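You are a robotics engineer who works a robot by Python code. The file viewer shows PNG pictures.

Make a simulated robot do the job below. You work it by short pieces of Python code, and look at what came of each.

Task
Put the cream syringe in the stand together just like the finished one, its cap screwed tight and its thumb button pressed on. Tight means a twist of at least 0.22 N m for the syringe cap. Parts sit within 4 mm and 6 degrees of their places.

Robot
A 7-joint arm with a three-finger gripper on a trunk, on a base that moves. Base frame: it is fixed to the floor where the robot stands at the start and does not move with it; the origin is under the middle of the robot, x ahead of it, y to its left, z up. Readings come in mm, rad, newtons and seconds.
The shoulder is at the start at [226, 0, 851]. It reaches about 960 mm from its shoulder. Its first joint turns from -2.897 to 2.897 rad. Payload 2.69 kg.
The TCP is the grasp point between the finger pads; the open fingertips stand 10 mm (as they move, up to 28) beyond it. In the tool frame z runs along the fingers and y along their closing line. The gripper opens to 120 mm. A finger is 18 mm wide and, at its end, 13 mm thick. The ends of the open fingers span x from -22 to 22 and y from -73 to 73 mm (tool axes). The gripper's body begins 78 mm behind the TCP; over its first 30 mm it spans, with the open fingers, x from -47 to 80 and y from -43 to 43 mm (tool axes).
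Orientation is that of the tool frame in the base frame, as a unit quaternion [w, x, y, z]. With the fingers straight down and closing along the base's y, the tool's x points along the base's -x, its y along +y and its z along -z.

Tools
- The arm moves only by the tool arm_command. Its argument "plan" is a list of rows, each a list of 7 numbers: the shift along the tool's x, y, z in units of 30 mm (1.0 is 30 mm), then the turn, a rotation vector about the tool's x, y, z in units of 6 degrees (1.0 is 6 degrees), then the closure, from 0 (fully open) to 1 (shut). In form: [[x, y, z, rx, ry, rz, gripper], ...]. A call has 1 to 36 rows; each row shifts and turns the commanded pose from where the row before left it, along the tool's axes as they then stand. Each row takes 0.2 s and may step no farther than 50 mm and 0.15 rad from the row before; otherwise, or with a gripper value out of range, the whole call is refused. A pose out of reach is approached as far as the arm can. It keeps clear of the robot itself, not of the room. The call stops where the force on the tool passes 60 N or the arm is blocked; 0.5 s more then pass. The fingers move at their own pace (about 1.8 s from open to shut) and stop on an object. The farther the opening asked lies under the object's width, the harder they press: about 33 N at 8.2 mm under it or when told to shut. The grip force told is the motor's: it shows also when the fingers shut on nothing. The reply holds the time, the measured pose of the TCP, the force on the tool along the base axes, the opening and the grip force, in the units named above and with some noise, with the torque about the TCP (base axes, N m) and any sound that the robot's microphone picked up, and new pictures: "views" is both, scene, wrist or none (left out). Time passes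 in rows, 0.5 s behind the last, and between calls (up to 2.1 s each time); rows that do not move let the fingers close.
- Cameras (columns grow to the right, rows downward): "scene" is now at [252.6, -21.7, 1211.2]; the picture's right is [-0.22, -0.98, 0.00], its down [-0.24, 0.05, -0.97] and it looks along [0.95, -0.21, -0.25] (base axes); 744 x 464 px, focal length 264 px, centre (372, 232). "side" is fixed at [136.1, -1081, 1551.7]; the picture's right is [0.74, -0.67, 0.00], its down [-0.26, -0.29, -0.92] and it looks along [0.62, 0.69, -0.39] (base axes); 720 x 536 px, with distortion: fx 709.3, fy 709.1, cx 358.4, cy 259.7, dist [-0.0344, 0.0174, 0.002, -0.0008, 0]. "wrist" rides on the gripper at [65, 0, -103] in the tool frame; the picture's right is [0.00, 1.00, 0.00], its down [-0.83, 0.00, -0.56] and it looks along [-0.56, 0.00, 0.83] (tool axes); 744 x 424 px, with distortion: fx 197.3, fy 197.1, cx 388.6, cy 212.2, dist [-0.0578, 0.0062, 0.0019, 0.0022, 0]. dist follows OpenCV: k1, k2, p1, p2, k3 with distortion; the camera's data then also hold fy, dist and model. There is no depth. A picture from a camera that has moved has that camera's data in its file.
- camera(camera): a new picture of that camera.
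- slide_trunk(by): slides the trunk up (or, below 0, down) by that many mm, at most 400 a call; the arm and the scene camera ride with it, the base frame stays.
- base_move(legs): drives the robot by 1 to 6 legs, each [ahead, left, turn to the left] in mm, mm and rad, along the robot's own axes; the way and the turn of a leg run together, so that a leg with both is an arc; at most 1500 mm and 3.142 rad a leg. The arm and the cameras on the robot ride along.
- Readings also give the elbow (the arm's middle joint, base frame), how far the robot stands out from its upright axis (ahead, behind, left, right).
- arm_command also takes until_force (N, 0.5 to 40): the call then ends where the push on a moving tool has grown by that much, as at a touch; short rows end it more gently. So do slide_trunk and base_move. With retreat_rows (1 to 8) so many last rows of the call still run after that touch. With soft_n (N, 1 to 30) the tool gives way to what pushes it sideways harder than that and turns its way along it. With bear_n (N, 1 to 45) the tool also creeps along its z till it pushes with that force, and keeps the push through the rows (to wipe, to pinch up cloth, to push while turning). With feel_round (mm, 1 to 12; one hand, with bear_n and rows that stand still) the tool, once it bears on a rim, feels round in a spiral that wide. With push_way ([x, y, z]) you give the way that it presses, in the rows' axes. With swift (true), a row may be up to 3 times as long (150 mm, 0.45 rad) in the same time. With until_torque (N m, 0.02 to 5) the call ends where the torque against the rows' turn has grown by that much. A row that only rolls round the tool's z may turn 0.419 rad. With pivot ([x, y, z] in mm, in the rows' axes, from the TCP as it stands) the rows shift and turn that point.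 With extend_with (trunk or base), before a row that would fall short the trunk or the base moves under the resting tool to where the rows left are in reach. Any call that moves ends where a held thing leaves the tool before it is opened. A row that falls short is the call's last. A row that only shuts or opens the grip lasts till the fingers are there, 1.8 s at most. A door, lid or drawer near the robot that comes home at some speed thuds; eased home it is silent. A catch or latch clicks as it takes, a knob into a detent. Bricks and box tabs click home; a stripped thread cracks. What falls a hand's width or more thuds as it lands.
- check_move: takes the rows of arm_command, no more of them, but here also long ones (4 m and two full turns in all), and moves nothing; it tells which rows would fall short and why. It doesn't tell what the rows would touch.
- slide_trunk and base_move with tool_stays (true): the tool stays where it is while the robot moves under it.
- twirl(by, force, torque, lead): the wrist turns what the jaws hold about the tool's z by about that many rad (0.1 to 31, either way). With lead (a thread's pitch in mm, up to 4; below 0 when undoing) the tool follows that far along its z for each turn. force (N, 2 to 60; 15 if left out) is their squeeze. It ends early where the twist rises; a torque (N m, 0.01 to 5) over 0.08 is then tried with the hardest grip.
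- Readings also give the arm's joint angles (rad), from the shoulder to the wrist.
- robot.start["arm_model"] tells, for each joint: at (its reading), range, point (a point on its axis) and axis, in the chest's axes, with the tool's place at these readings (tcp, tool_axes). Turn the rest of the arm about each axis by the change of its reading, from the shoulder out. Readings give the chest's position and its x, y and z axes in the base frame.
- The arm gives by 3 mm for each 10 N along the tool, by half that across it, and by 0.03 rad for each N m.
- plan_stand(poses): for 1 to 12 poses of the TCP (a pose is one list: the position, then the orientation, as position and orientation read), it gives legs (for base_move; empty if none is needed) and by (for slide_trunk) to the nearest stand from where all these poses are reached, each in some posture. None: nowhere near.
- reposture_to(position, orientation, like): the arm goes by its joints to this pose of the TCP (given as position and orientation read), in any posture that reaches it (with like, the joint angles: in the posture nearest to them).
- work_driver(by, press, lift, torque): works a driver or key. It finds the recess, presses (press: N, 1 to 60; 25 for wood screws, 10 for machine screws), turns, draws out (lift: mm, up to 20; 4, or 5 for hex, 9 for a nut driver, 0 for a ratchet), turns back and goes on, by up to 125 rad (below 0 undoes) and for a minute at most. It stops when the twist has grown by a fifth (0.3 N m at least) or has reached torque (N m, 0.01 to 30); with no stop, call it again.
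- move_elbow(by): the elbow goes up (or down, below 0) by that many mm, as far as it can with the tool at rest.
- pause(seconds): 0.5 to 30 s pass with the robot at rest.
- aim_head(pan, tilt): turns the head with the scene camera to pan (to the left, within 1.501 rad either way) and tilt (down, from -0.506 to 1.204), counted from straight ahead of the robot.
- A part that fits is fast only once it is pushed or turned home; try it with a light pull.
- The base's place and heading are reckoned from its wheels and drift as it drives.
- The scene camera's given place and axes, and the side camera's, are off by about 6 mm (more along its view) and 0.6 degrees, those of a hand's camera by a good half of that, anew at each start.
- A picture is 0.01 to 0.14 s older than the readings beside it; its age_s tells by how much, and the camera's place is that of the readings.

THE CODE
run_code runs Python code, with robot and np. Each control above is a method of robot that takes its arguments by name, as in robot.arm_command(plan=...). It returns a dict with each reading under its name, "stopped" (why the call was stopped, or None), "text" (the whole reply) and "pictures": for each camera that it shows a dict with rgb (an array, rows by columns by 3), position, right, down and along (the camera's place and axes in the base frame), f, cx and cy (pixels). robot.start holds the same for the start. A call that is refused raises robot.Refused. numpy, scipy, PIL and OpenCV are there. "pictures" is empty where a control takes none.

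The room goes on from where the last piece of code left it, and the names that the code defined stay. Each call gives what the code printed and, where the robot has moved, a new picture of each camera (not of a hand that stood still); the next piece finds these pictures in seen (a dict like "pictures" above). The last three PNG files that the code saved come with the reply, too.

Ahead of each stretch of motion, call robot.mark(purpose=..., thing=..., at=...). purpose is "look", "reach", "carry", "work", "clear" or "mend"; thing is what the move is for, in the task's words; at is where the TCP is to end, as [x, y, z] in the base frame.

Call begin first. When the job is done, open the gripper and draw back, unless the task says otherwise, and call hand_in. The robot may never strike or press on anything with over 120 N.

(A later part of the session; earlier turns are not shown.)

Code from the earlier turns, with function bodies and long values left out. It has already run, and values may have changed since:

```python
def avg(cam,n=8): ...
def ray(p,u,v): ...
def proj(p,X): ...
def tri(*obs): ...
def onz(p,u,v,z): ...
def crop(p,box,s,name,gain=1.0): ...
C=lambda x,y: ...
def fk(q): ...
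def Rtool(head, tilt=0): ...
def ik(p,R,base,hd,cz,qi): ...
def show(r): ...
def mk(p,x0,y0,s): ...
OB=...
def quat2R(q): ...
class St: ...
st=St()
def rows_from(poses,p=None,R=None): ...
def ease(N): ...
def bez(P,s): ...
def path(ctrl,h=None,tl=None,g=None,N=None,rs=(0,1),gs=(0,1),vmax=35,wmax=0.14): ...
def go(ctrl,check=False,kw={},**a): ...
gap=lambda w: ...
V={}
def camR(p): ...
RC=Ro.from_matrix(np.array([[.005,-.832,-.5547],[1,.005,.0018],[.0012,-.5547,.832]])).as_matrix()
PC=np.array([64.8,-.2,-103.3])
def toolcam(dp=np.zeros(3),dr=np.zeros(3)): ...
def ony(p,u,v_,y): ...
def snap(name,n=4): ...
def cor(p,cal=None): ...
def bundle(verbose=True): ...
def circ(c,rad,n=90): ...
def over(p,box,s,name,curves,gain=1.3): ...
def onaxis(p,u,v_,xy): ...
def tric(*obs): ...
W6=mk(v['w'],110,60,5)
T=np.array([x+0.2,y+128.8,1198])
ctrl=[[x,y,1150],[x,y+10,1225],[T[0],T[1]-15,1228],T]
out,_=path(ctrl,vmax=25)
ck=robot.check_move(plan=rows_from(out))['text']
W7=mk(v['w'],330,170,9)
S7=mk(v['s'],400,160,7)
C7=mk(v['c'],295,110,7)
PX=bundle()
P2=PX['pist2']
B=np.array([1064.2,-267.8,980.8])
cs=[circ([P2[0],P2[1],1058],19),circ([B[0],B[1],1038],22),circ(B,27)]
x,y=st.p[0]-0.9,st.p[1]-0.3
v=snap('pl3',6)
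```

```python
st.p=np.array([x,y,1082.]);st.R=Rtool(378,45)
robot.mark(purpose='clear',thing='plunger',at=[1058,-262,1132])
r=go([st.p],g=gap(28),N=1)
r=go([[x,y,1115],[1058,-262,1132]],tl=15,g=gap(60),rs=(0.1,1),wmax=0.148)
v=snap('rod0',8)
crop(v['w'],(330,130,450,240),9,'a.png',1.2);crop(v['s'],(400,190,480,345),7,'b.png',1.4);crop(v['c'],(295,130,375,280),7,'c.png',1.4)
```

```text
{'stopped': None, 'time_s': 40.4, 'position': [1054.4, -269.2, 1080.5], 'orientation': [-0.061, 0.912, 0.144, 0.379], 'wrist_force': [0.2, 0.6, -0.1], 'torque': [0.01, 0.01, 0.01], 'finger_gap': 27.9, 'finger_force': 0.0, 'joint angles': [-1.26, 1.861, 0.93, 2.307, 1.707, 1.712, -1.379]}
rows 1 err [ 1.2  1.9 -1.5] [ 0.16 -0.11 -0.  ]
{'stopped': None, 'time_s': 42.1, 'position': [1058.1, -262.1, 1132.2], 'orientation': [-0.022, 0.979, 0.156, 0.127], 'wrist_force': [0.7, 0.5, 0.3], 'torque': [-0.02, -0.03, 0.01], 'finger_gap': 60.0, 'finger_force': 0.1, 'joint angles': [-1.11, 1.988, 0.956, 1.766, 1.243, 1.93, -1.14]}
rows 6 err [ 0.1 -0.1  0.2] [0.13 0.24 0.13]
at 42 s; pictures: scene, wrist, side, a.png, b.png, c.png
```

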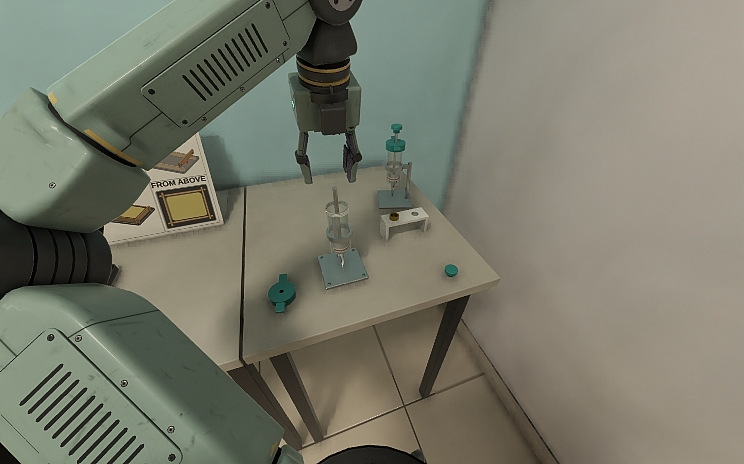

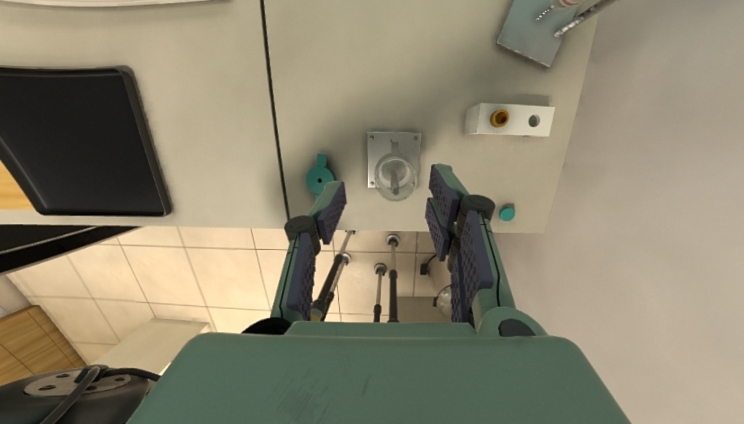

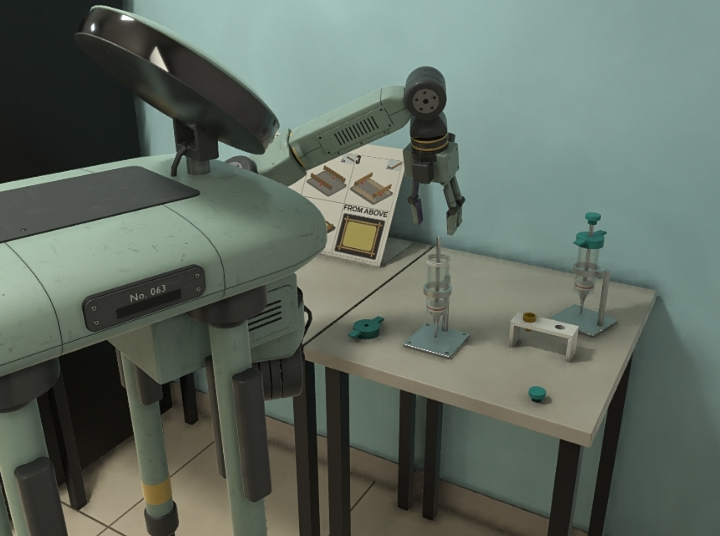

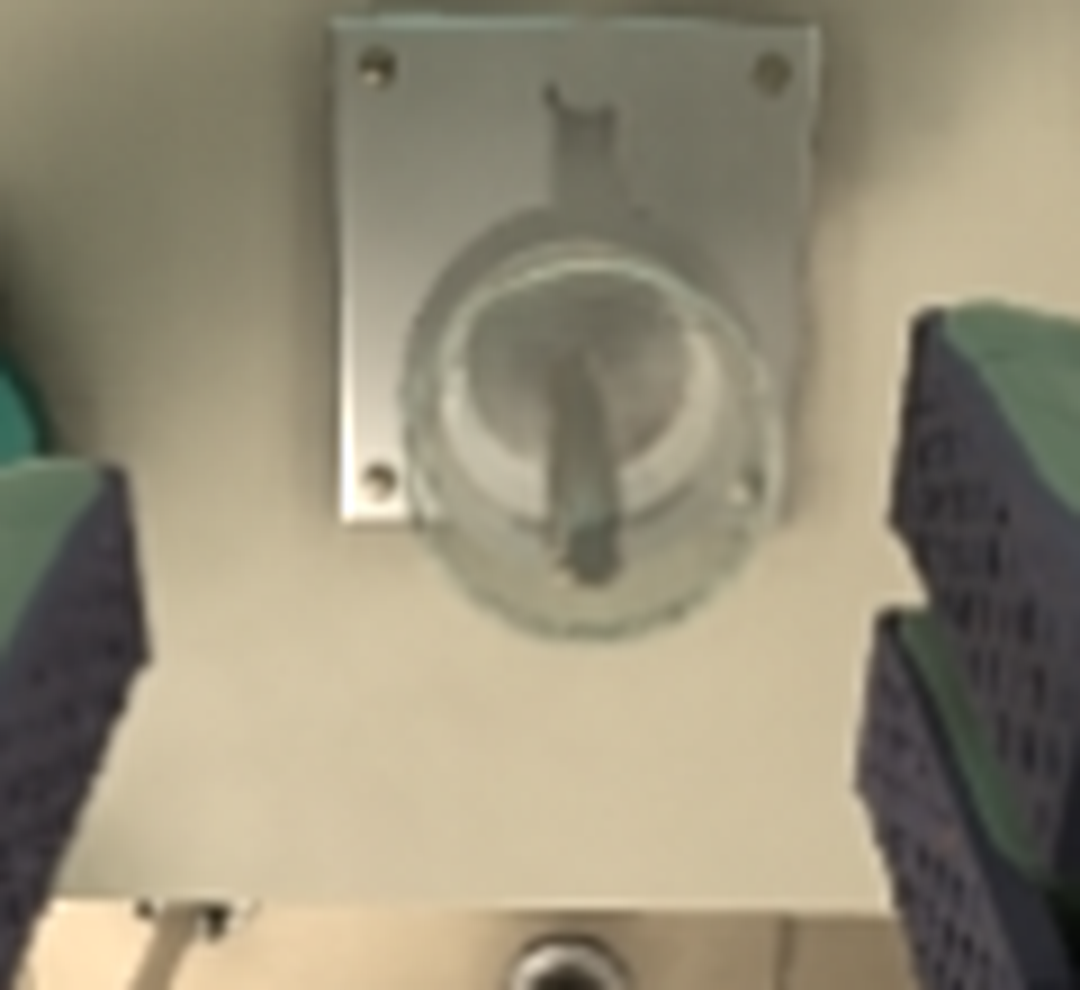

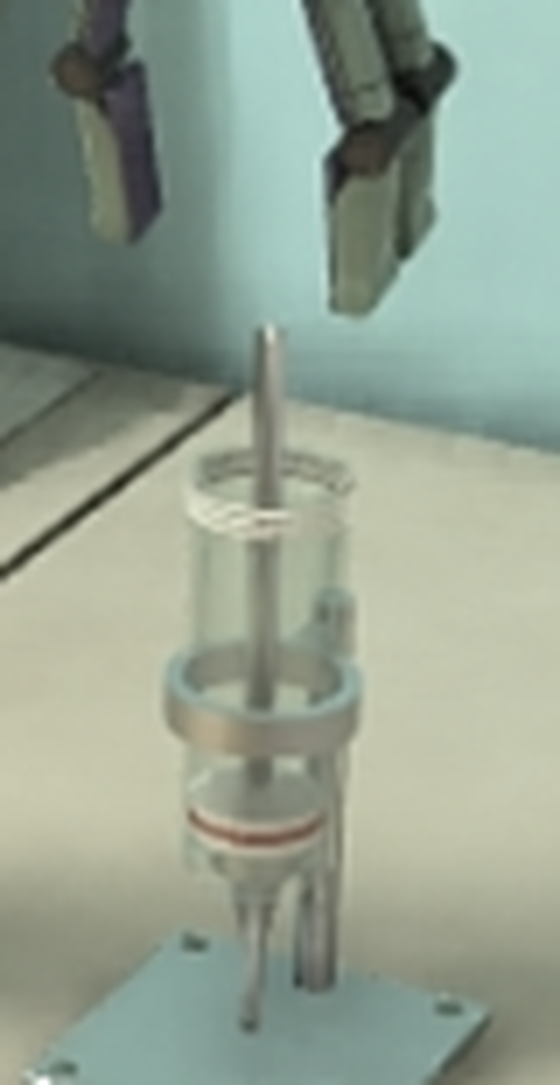

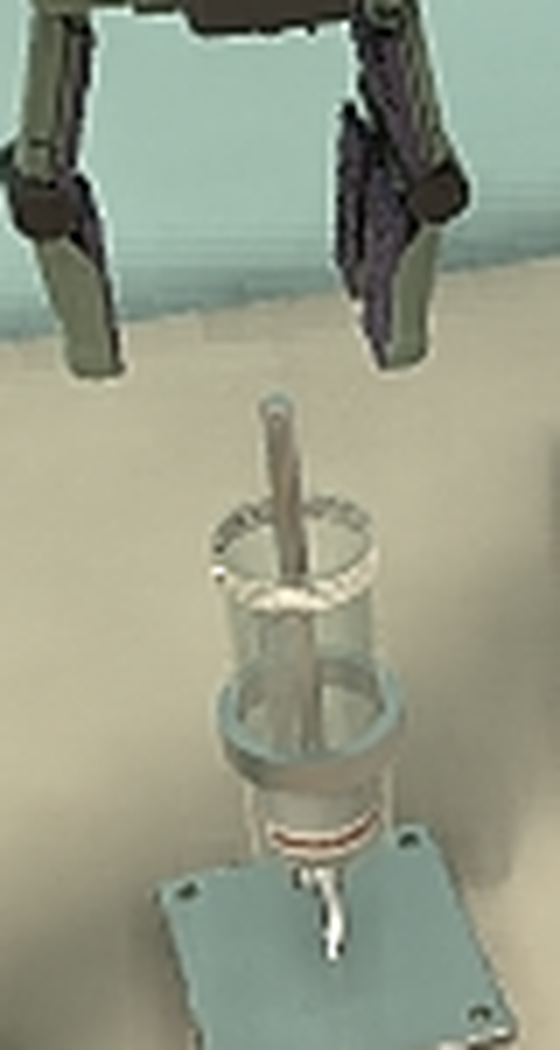

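```python
for k,vv in V.items():
    rr=vv['r'];R=quat2R(rr['orientation']);print(k,vv['c']['position'],(R.T@(vv['w']['position']-np.array(rr['position']))).round(1), rr['position'], (vv['w']['position']-camR(vv['w'])@RC.T@PC).round(1))
W8=mk(v['w'],330,130,9);S8=mk(v['s'],400,190,7);C8=mk(v['c'],295,130,7)
OB['rod2']=[W8(591,556),S8(270,329),C8(276,401)]
OB['s4']+=[W8(376,68),S8(195,942),C8(187,891)];OB['s3']+=[W8(772,74),S8(448,1007),C8(408,840)];OB['s1']+=[W8(378,481)]
PX=bundle()
w=cor(V['pl1']['w']);Wc=mk(w,110,60,5)
a=(onz(*Wc(476,603),877)+onz(*Wc(527,606),877))/2;b=(onz(*Wc(360,946),877)+onz(*Wc(415,955),877))/2;print(a,b,np.degrees(np.arctan2(*(a-b)[1::-1])))
Wc=mk(cor(V['bar0']['w']),290,80,6)
a=(onz(*Wc(109,229),877)+onz(*Wc(166,233),877))/2;b=(onz(*Wc(123,543),877)+onz(*Wc(173,548),877))/2;print(a,b,np.degrees(np.arctan2(*(a-b)[1::-1])))
C=PX['cap'];over(V['pl3']['w'],(270,205,340,285),12,'a.png',[circ(C,26),circ(C,4.5,30)])
over(v['s'],(335,305,400,350),14,'b.png',[circ(C,26),circ(C,4.5,30),circ([C[0],C[1],860],26)])
```

```text
noz0 [ 640.4 -323.3 1337. ] [  64.4    0.1 -103.4] [1209.1, -453.4, 989.9] [1209.4 -453.   990.1]
noz1 [ 640.2 -323.3 1337.5] [  65.1    1.4 -104.4] [1208.2, -456.4, 945.6] [1207.6 -454.8  946.9]
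noz2 [ 640.4 -323.4 1337.4] [  65.2    0.5 -104. ] [1209.3, -452.9, 946.8] [1208.9 -452.4  947.6]
bar0 [ 640.4 -323.4 1336.9] [  63.8   -0.8 -105.3] [1066.2, -266.9, 1141.4] [1064.9 -266.4 1143.4]
bar1 [ 640.4 -323.4 1336.9] [  63.    -1.4 -102. ] [1064.4, -269.2, 1075.2] [1062.2 -268.6 1074. ]
bar2 [ 640.4 -323.4 1336.9] [  62.9   -1.6 -102. ] [1064.5, -269.1, 1075.4] [1062.2 -268.5 1074.2]
pl0 [ 640.4 -323.4 1337.6] [  63.7   -1.4 -104.7] [1055.2, -401.6, 1005.8] [1052.8 -401.3 1005.9]
pl1 [ 640.4 -323.4 1337.6] [  65.3   -1.6 -103. ] [1054.1, -399.7, 1005.0] [1053.9 -398.4 1005.1]
pl2 [ 640.5 -323.4 1337.7] [  65.9   -1.4 -102.3] [1054.2, -271.4, 1198.3] [1054.9 -270.  1198.3]
pl3 [ 640.3 -323.4 1337.1] [  63.9   -1.8 -103.3] [1054.4, -272.0, 1082.0] [1053.2 -270.9 1081.4]
rod0 [ 640.4 -323.4 1336.6] [  63.9   -0.7 -103.7] [1058.1, -262.1, 1132.2] [1056.8 -262.  1132.4]
{'w': array([ 1.59, -3.1 , -2.31,  0.03,  0.03, -0.19]), 'c': array([-2.35, -2.45,  5.61, -0.55,  0.38, -0.31]), 's': array([-0.91, -4.17, -3.89, -0.16, -0.13,  0.51])} [10.3 27.8 48.   1.9] rms 1.05
wrist cam in tool [  68.7    1.4 -103.5]
button [1045.9 -518.3  877.6] [0.4, 0.2, 0.1, 0.3]
rodtop [1063.8 -397.1 1010. ] [0.2, 1.0, 0.4, 1.1, 0.5, 0.4]
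piston [1064.5 -397.6  872.1] [0.3, 0.2, 0.5, 0.7, 0.1, 1.3, 1.0]
gold [1188.4 -396.3  927. ] [0.7, 0.2, 0.2, 0.4, 0.3]
silver [1207.2 -453.8  926.1] [0.4, 0.4, 0.1, 1.0, 0.9]
cap [ 994.1 -143.1  876.2] [0.4, 0.1, 0.3, 0.3, 0.3]
s1 [1017.6 -240.8  868.4] [0.7, 0.2, 0.3, 0.3, 0.7, 0.1]
s2 [1042.1 -317.   868. ] [0.4, 0.1, 0.1, 0.1, 0.5]
s3 [1123.1 -291.2  868.1] [0.5, 0.1, 0.2, 0.2, 0.5, 0.1, 0.2, 0.5, 0.1, 0.2]
ring [1064.5 -267.7  980.8] [0.3, 0.5, 0.2, 0.2, 0.4, 0.3, 0.2]
s4 [1098.9 -214.8  868.3] [0.2, 0.0, 0.1, 0.3, 0.5, 0.1, 0.2]
nzc [1066.8 -265.6 1123.7] [0.1, 1.0, 0.6]
nzt [1067.7 -266.1 1062.3] [0.1, 0.2, 0.0]
pist2 [1065.5 -267.2 1068.2] [0.1, 0.1, 0.1]
rod2 [1061.6 -267.8 1086.2] [0.1, 0.4, 0.5]
[1043.05 -138.25  877.  ] [ 946.95 -153.95  877.  ] 9.278527496437949
[1042.3 -135.3  877. ] [ 945.1  -150.95  877.  ] 9.146593463629493
at 42 s; pictures: a.png, b.png
```

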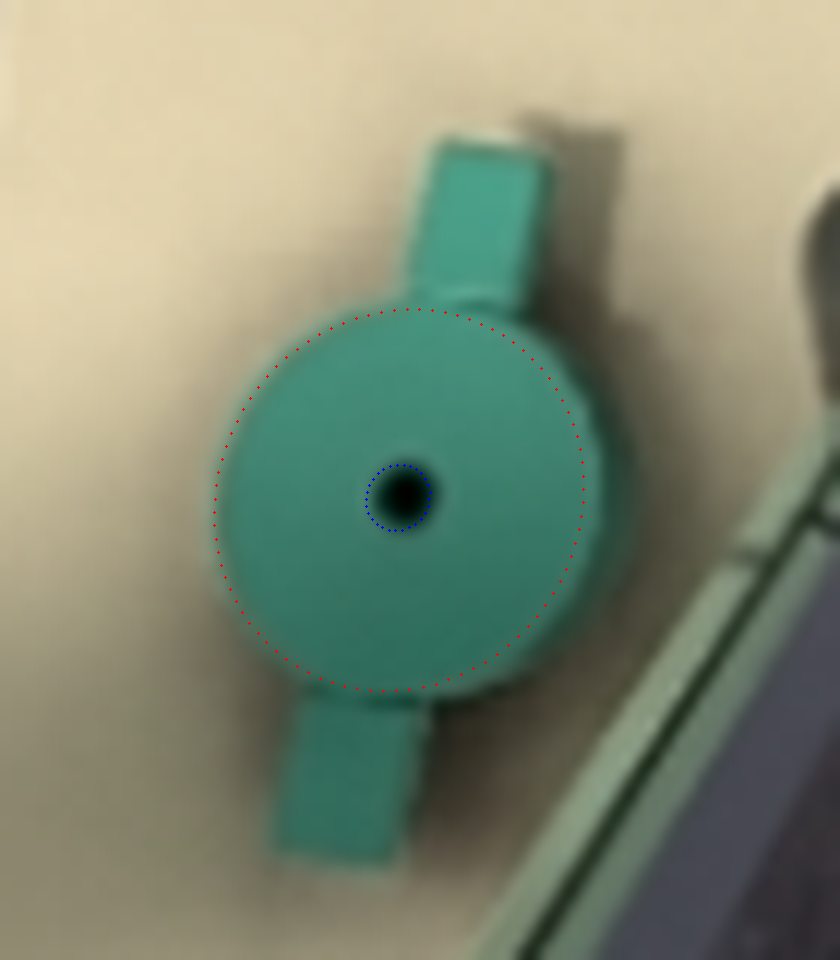

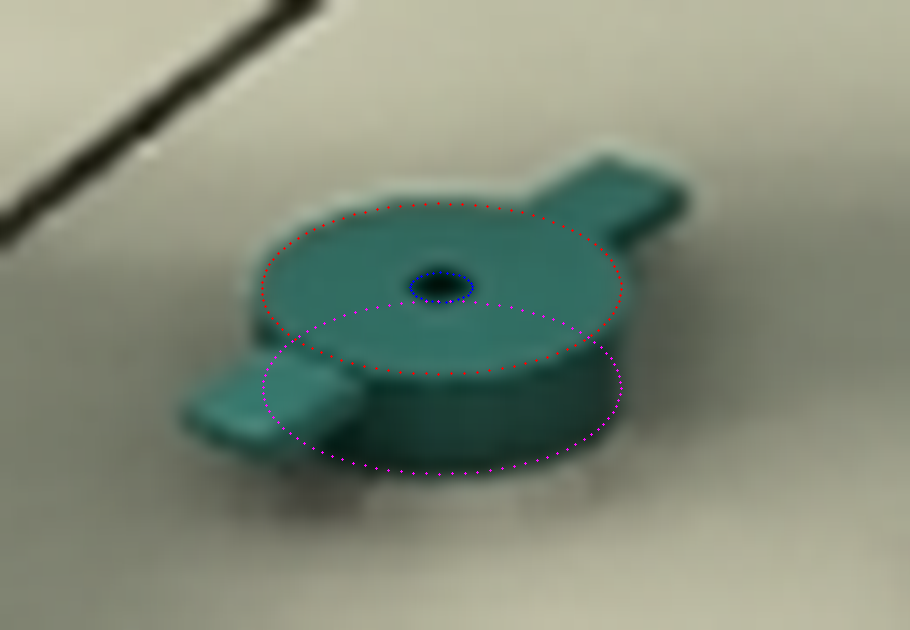

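```python
Wc=mk(V['pl3']['w'],270,205,12);OB['cap'].append(Wc(406,494))
cx,cy=994.6,-143.7
ctrl=[[1010,-170,1142],[cx,cy,1120],[cx,cy,1020],[cx,cy,890]]
out,_=path(ctrl,h=369.2,tl=0,g=gap(72),rs=(0,.6),gs=(0,.5),vmax=35);print(np.array([o[0] for o in out]).round())
ck=robot.check_move(plan=rows_from(out))['text'];print(ck)
def tcpw(vv): return (vv['w']['position']-camR(vv['w'])@RC.T@PC).round(1)
if 'every row is in reach' in ck:
    robot.mark(purpose='reach',thing='syringe cap',at=[cx,cy,890])
    r=go(ctrl,h=369.2,tl=0,g=gap(72),rs=(0,.6),gs=(0,.5),vmax=35)
    v=snap('cap0');print(tcpw(v))
    over(v['w'],(290,110,490,270),6,'a.png',[circ([*tcpw(v)[:2],876.5],27.5),circ([*tcpw(v)[:2],876.5],5,30)],1.2);crop(v['s'],(325,275,410,350),11,'b.png',1.5)
```

```text
[[1055. -257. 1133.]
 [1048. -242. 1134.]
 [1035. -217. 1133.]
 [1019. -189. 1126.]
 [1007. -166. 1105.]
 [1000. -154. 1074.]
 [ 997. -148. 1041.]
 [ 996. -145. 1008.]
 [ 995. -144.  974.]
 [ 995. -144.  940.]
 [ 995. -144.  912.]
 [ 995. -144.  896.]
 [ 995. -144.  890.]]
every row is in reach
{'stopped': None, 'time_s': 45.0, 'position': [995.3, -142.8, 889.6], 'orientation': [0.002, 0.997, 0.081, 0.0], 'wrist_force': [0.2, 0.3, 0.4], 'torque': [0.02, 0.01, 0.0], 'finger_gap': 71.7, 'finger_force': 0.1, 'joint angles': [-1.506, 1.759, 1.393, 2.07, 1.316, 1.634, -0.75]}
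rows 13 err [ 0.7  0.9 -0.4] [-0.23 -0.02  0.09]
[ 994.6 -143.   890.5]
at 45 s; pictures: scene, wrist, side, a.png, b.png
```

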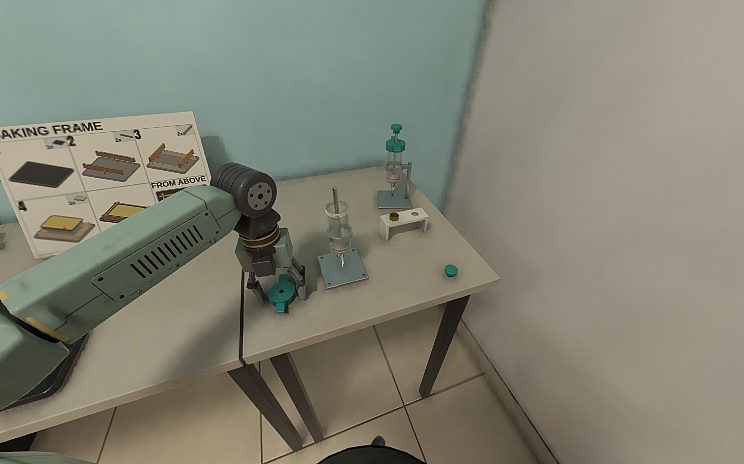

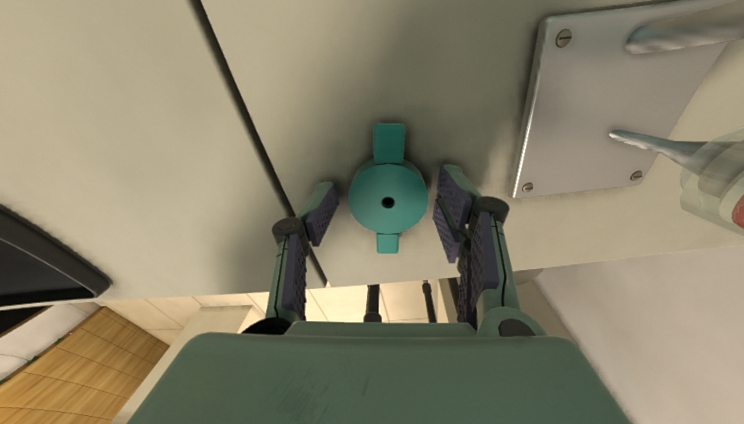

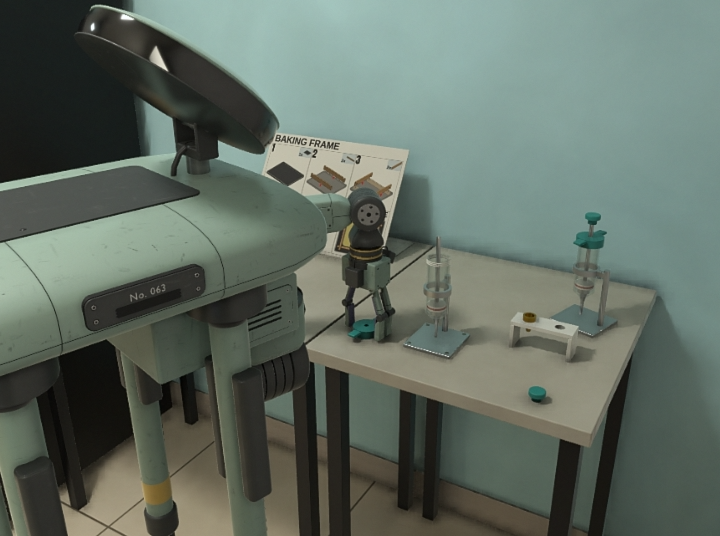

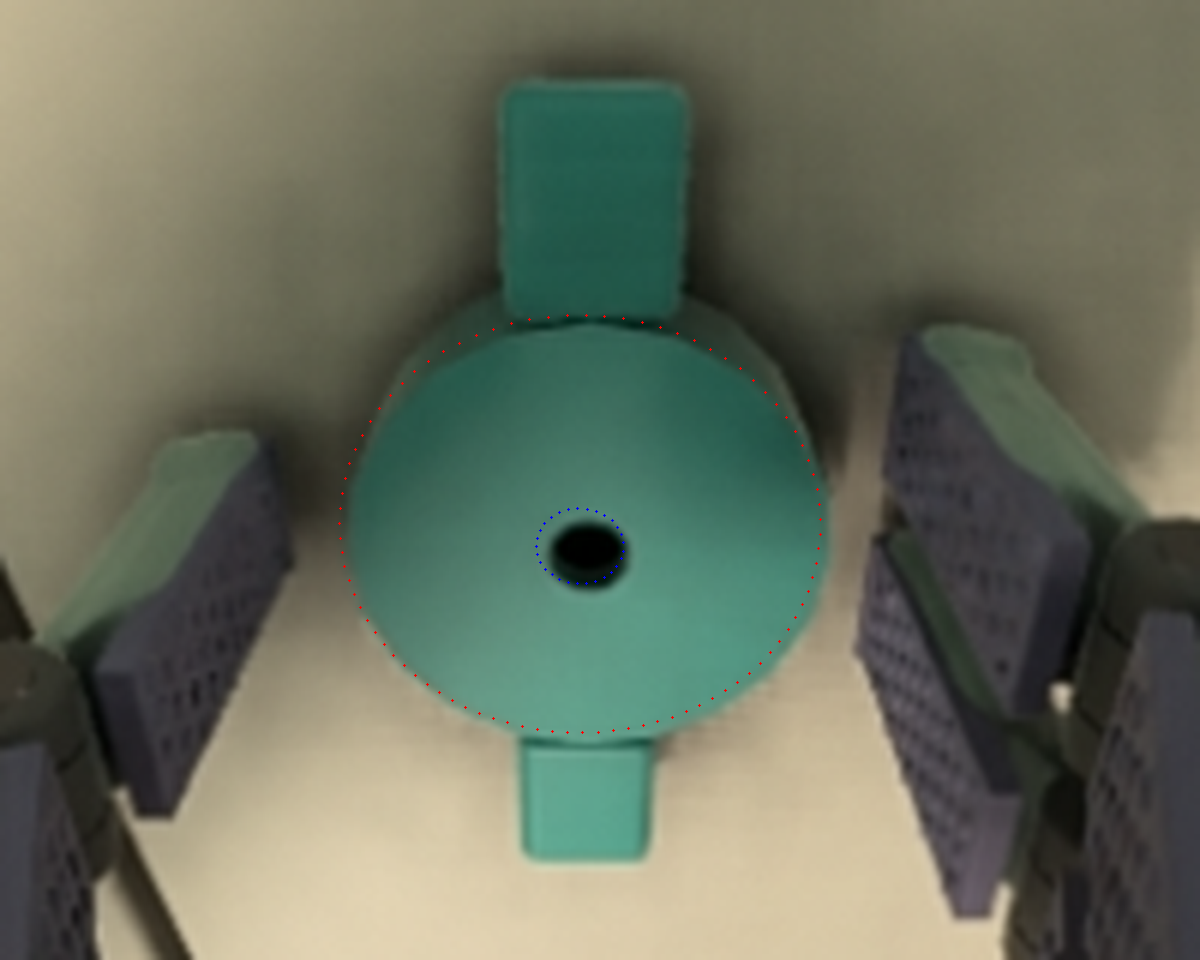

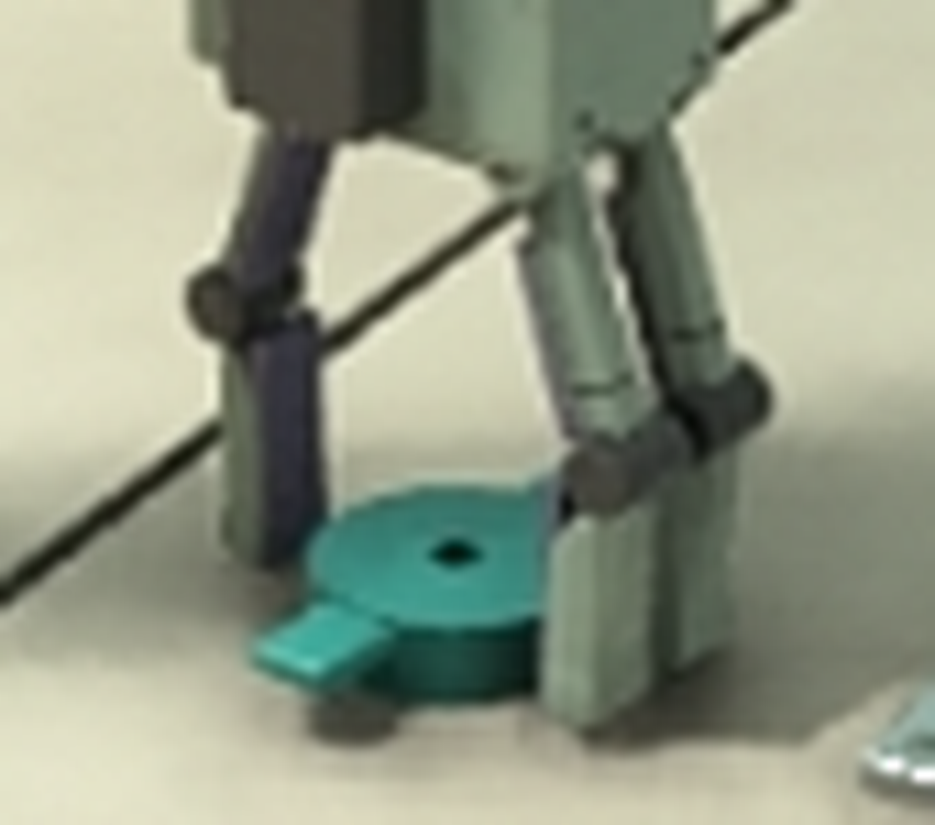

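```python
robot.mark(purpose='reach',thing='syringe cap',at=[993.8,-144.6,889.8])
r=go([[993.8,-144.6,889.8]],g=gap(42),N=1)
v=snap('cap1');print(tcpw(v))
over(v['w'],(290,110,490,270),6,'a.png',[circ([*tcpw(v)[:2],876.5],27.5),circ([*tcpw(v)[:2],876.5],5,30)],1.2)
```

```text
{'stopped': None, 'time_s': 45.8, 'position': [994.2, -144.0, 888.7], 'orientation': [0.002, 0.997, 0.081, 0.0], 'wrist_force': [-0.8, -0.2, 0.9], 'torque': [0.01, 0.03, -0.04], 'finger_gap': 54.1, 'finger_force': 22.5, 'joint angles': [-1.508, 1.759, 1.391, 2.075, 1.316, 1.632, -0.754]}
rows 1 err [ 0.4  0.6 -1.1] [-0.23 -0.02  0.09]
[ 993.  -144.2  889.3]
at 46 s; pictures: scene, wrist, side, a.png
```

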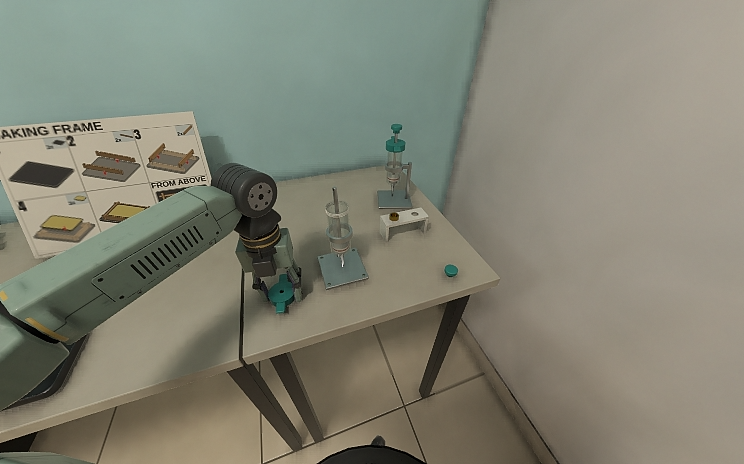

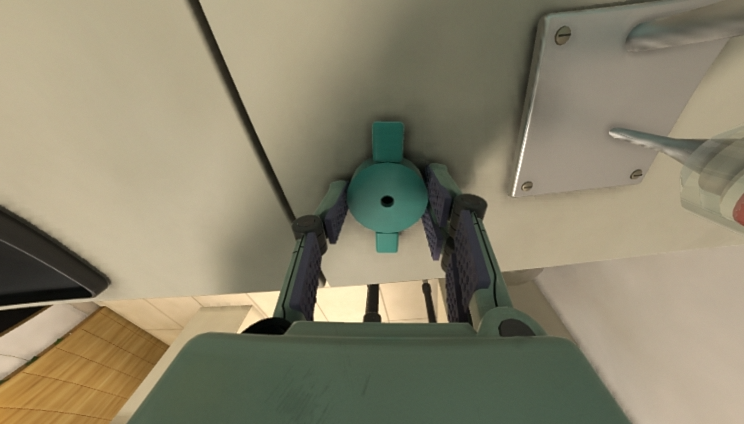

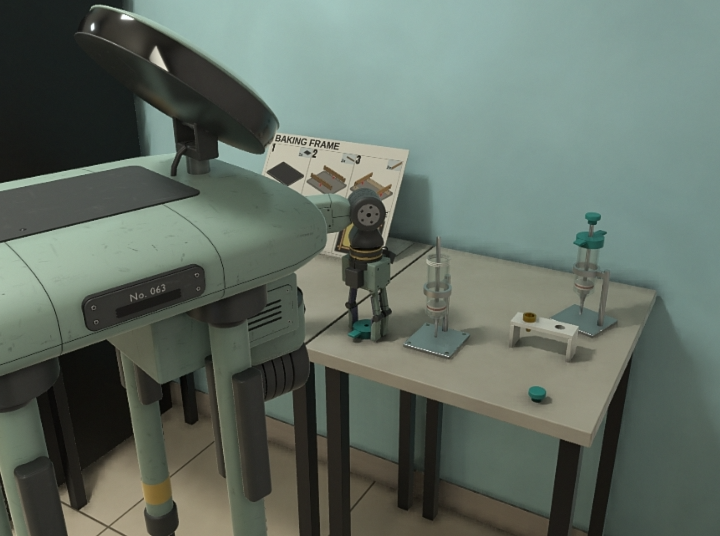

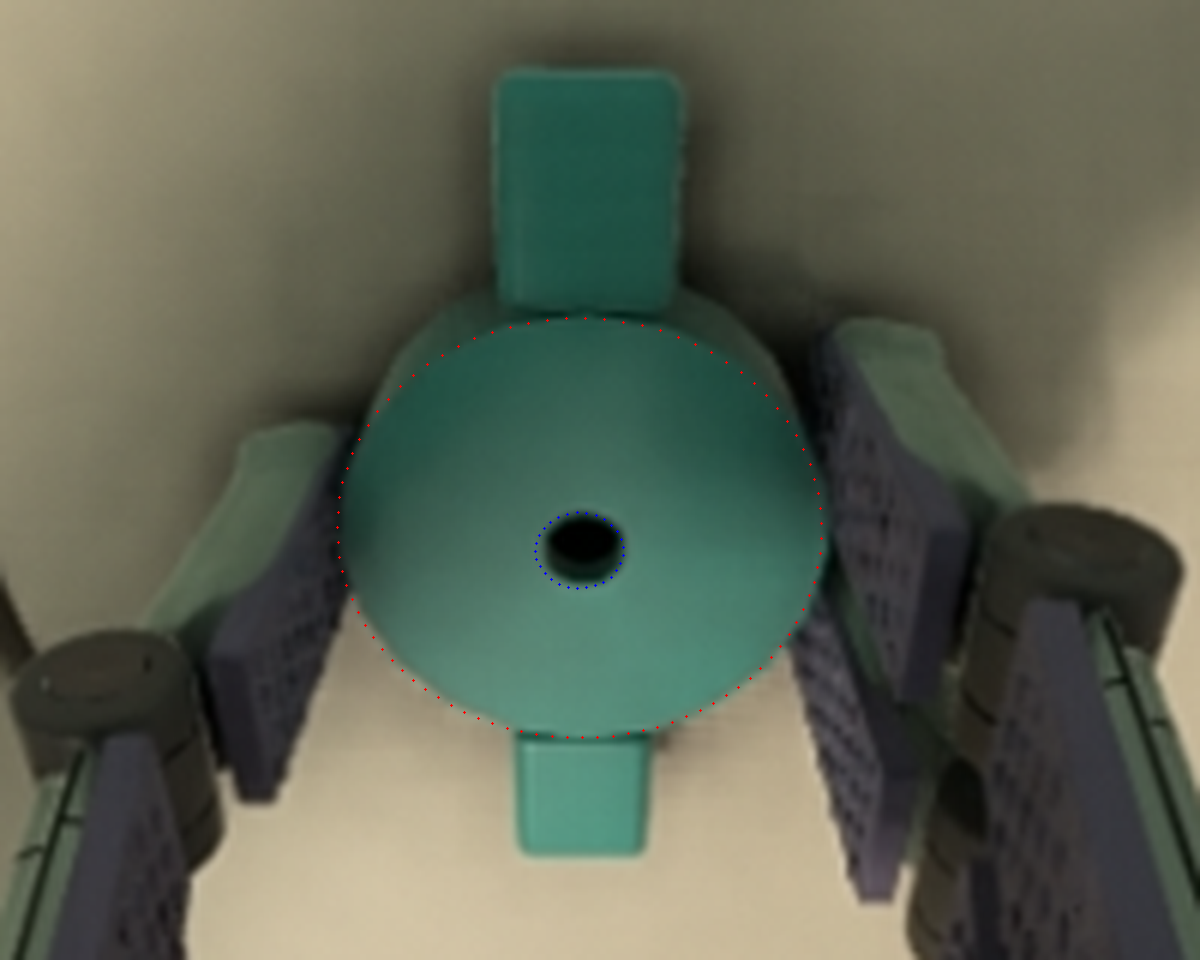

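```python
Wc=mk(V['cap0']['w'],290,110,6);OB['cap'].append(Wc(590,557))
x,y,_=st.p;T=[1061.6,-267.8,1123]
ctrl=[[x,y,1040],[x,y,1150],[1030,-205,1160],[T[0]-3,T[1]+6,1150],T]
A=dict(h=476,g=gap(30),rs=(0.12,.95),gs=(0,.1),vmax=30,wmax=0.148)
out,_=path(ctrl,**A);print(np.array([o[0] for o in out]).round())
ck=robot.check_move(plan=rows_from(out))['text'];print(ck)
if 'every row is in reach' in ck:
    robot.mark(purpose='carry',thing='syringe cap',at=[1064,-267.8,1066])
    r=go(ctrl,**A);print(r['text'])
    v=snap('cap2',6);P_=tcpw(v);print(P_)
    cs=[circ(P_-[0,0,13],27.5),circ(P_-[0,0,29.5],27.5),circ(PX['rod2'],4,30),circ([1064.2,-267.8,1043],22)]
    over(v['w'],(290,90,490,250),6,'a.png',cs,1.2);over(v['s'],(405,195,475,300),10,'b.png',cs);over(v['c'],(295,145,375,250),10,'c.png',cs)
```

```text
[[ 994. -145.  893.]
 [ 994. -145.  905.]
 [ 994. -145.  923.]
 [ 994. -145.  945.]
 [ 994. -145.  967.]
 [ 995. -146.  989.]
 [ 996. -148. 1011.]
 [ 997. -150. 1033.]
 [ 999. -153. 1055.]
 [1002. -158. 1076.]
 [1006. -166. 1097.]
 [1012. -176. 1116.]
 [1020. -190. 1131.]
 [1029. -207. 1141.]
 [1040. -226. 1145.]
 [1050. -245. 1142.]
 [1058. -260. 1135.]
 [1061. -267. 1126.]
 [1062. -268. 1123.]]
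every row is in reach
{'stopped': None, 'time_s': 49.9, 'position': [1061.4, -267.4, 1124.0], 'orientation': [-0.002, 0.531, 0.847, -0.001], 'wrist_force': [0.3, -0.2, 0.1], 'torque': [0.0, -0.04, 0.0], 'finger_gap': 54.1, 'finger_force': 32.7, 'joint angles': [-1.089, 2.152, 1.192, 1.567, 0.956, 1.888, -2.714]}
rows 19 err [-0.2  0.4  1. ] [ 0.02  0.26 -0.17]
time_s: 49.9
position: [1061.4, -267.4, 1124.0]
orientation: [-0.002, 0.531, 0.847, -0.001]
wrist_force: [0.3, -0.2, 0.1]
torque: [0.0, -0.04, 0.0]
finger_gap: 54.1
finger_force: 32.7
joint angles: [-1.089, 2.152, 1.192, 1.567, 0.956, 1.888, -2.714]
elbow: [785.0, -73.0, 1226.9]
joints allow a turn about the tool's z of: [5.76, -0.175]
trunk travel left (down, up): [-597.0, 16.0]
robot x, y, heading: [394.4, -320.7, 0.001]
stands out: [719.0, 306.0, 321.0, 306.0]
chest position: [521.5, -320.2, 1020.2]
chest axes: [[1.0, 0.001, -0.0001], [-0.001, 1.0, 0.0001], [0.0001, -0.0001, 1.0]]
head pan, tilt: [-0.03, 0.7]
[1062.1 -267.6 1124.5]
at 50 s; pictures: scene, wrist, side, a.png, b.png, c.png
```

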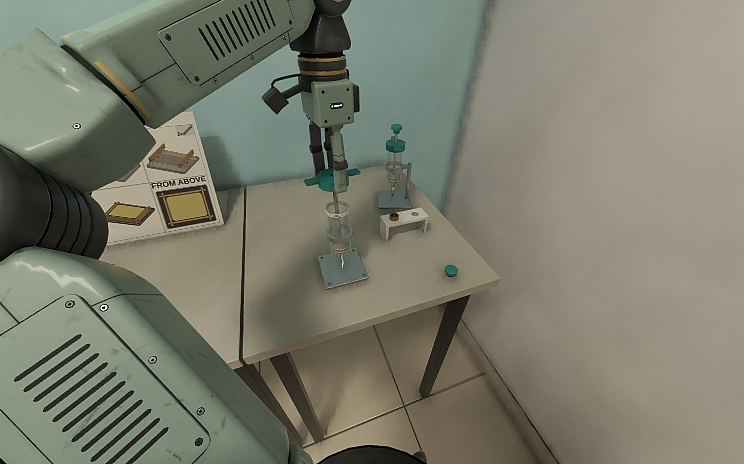

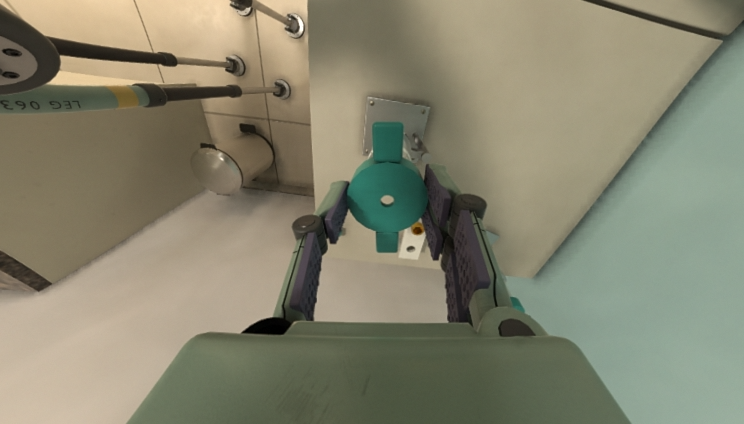

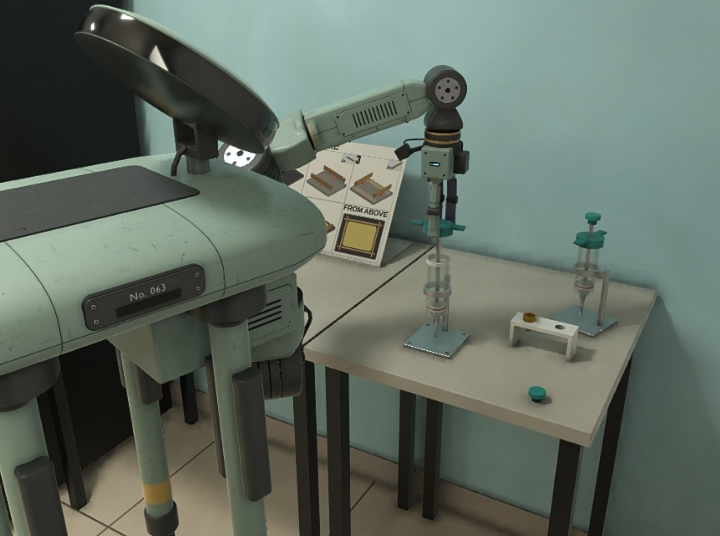

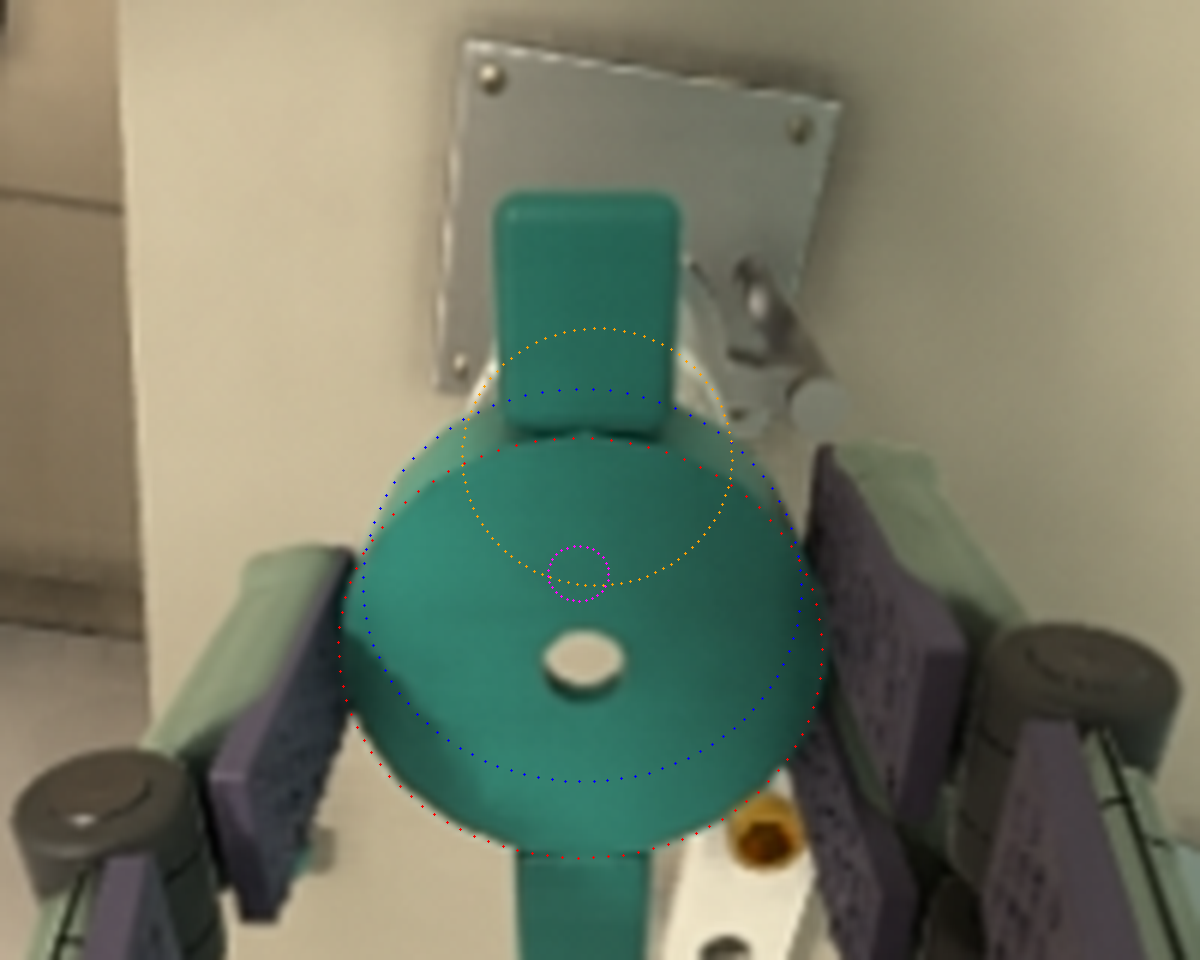

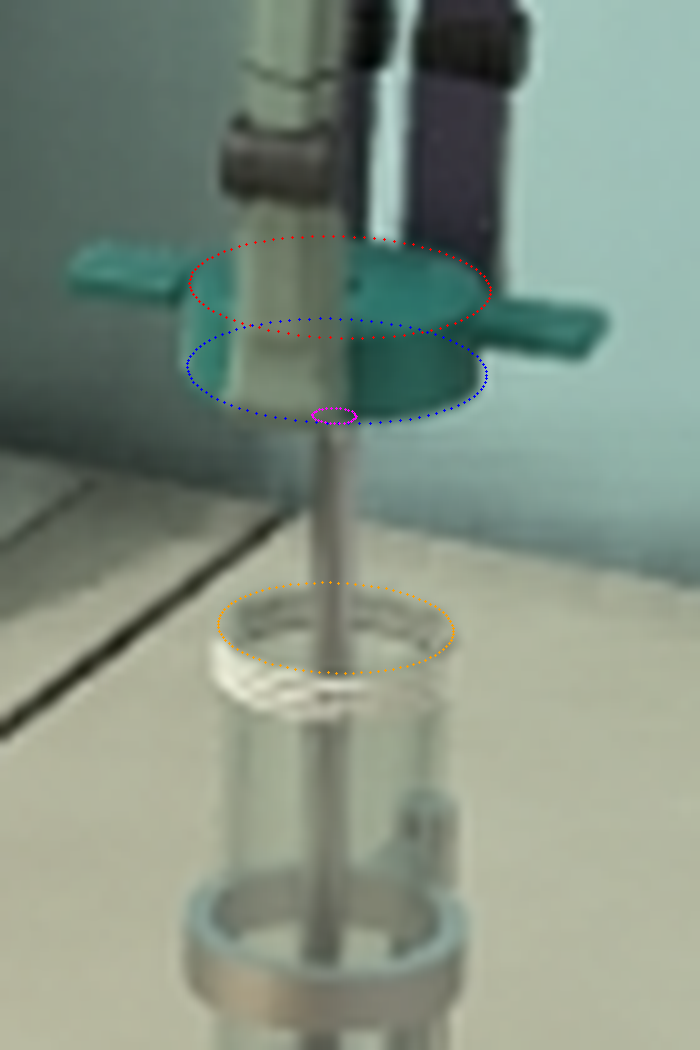

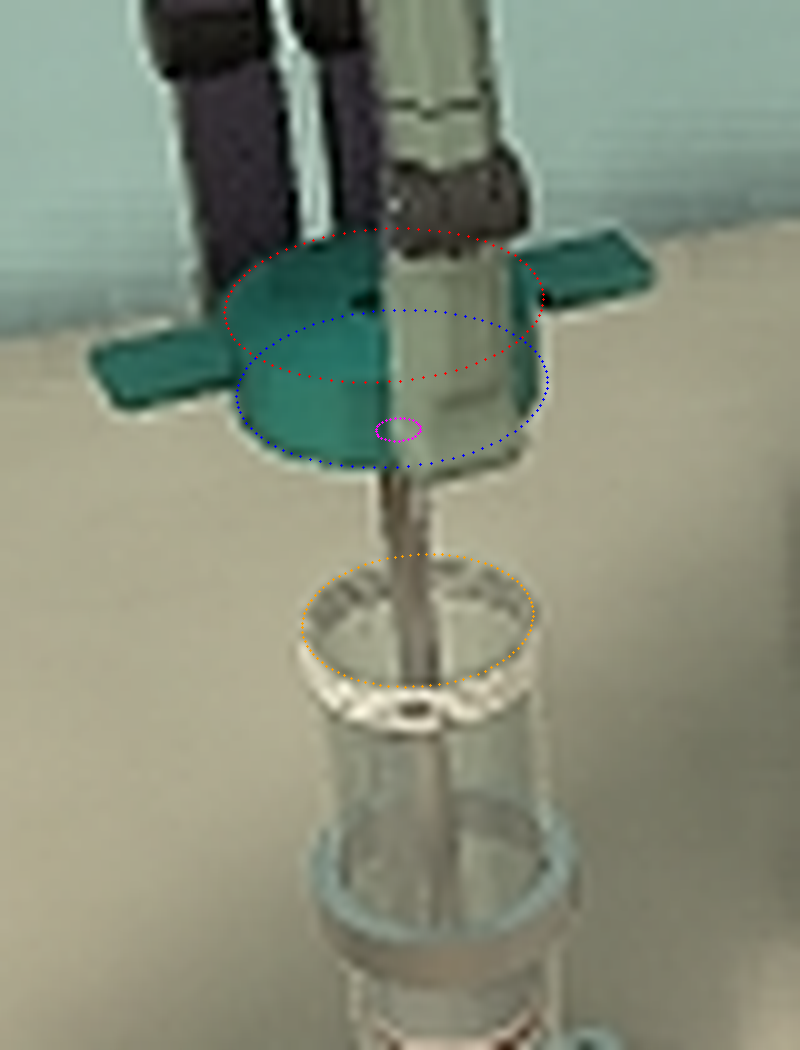

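```python
def run(poses,**kw):
    r=robot.arm_command(plan=rows_from(poses),**kw);st.last=r;print(r['text']);return r
a=np.array([1061.4,-268.0]);b=np.array([1064.0,-267.9])
zs=[1119,1114,1109,1105,1102,1099,1096,1092,1087,1082,1078,1075,1072,1069,1066,1063,1060]
poses=[(np.array([*(a+(b-a)*np.clip((1095-z)/15,0,1)),z]),st.R,st.g) for z in zs]
robot.mark(purpose='carry',thing='syringe cap',at=[1064,-267.9,1066])
r=run(poses,until_force=4)
v=snap('cap3',6);P_=tcpw(v);print(P_)
cs=[circ(P_-[0,0,13],27.5),circ(P_-[0,0,29.5],27.5),circ(PX['rod2'],4,30),circ([1064.2,-267.8,1043],22)]
crop(v['w'],(290,110,490,270),6,'a.png',1.2);over(v['s'],(405,215,475,320),10,'b.png',cs);over(v['c'],(295,160,375,265),10,'c.png',cs)
```

```text
time_s: 53.3
position: [1063.7, -266.4, 1073.5]
orientation: [-0.002, 0.532, 0.847, -0.001]
wrist_force: [0.6, -0.4, 0.1]
torque: [-0.03, -0.01, -0.01]
finger_gap: 54.1
finger_force: 33.0
joint angles: [-1.117, 2.096, 1.239, 1.682, 0.995, 1.799, -2.742]
elbow: [785.3, -59.2, 1212.1]
joints allow a turn about the tool's z of: [5.76, -0.175]
trunk travel left (down, up): [-597.0, 16.0]
robot x, y, heading: [394.4, -320.7, 0.001]
stands out: [721.0, 306.0, 336.0, 306.0]
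chest position: [521.4, -320.2, 1020.1]
chest axes: [[1.0, 0.001, 0.0001], [-0.001, 1.0, 0.0], [-0.0001, 0.0, 1.0]]
head pan, tilt: [-0.03, 0.7]
stopped in row 14: the force on the tool changed by as much as was asked; the commanded pose now lies on the row's line, as far along as the tool got
[1062.9 -266.9 1074.9]
at 53 s; pictures: scene, wrist, side, a.png, b.png, c.png
```

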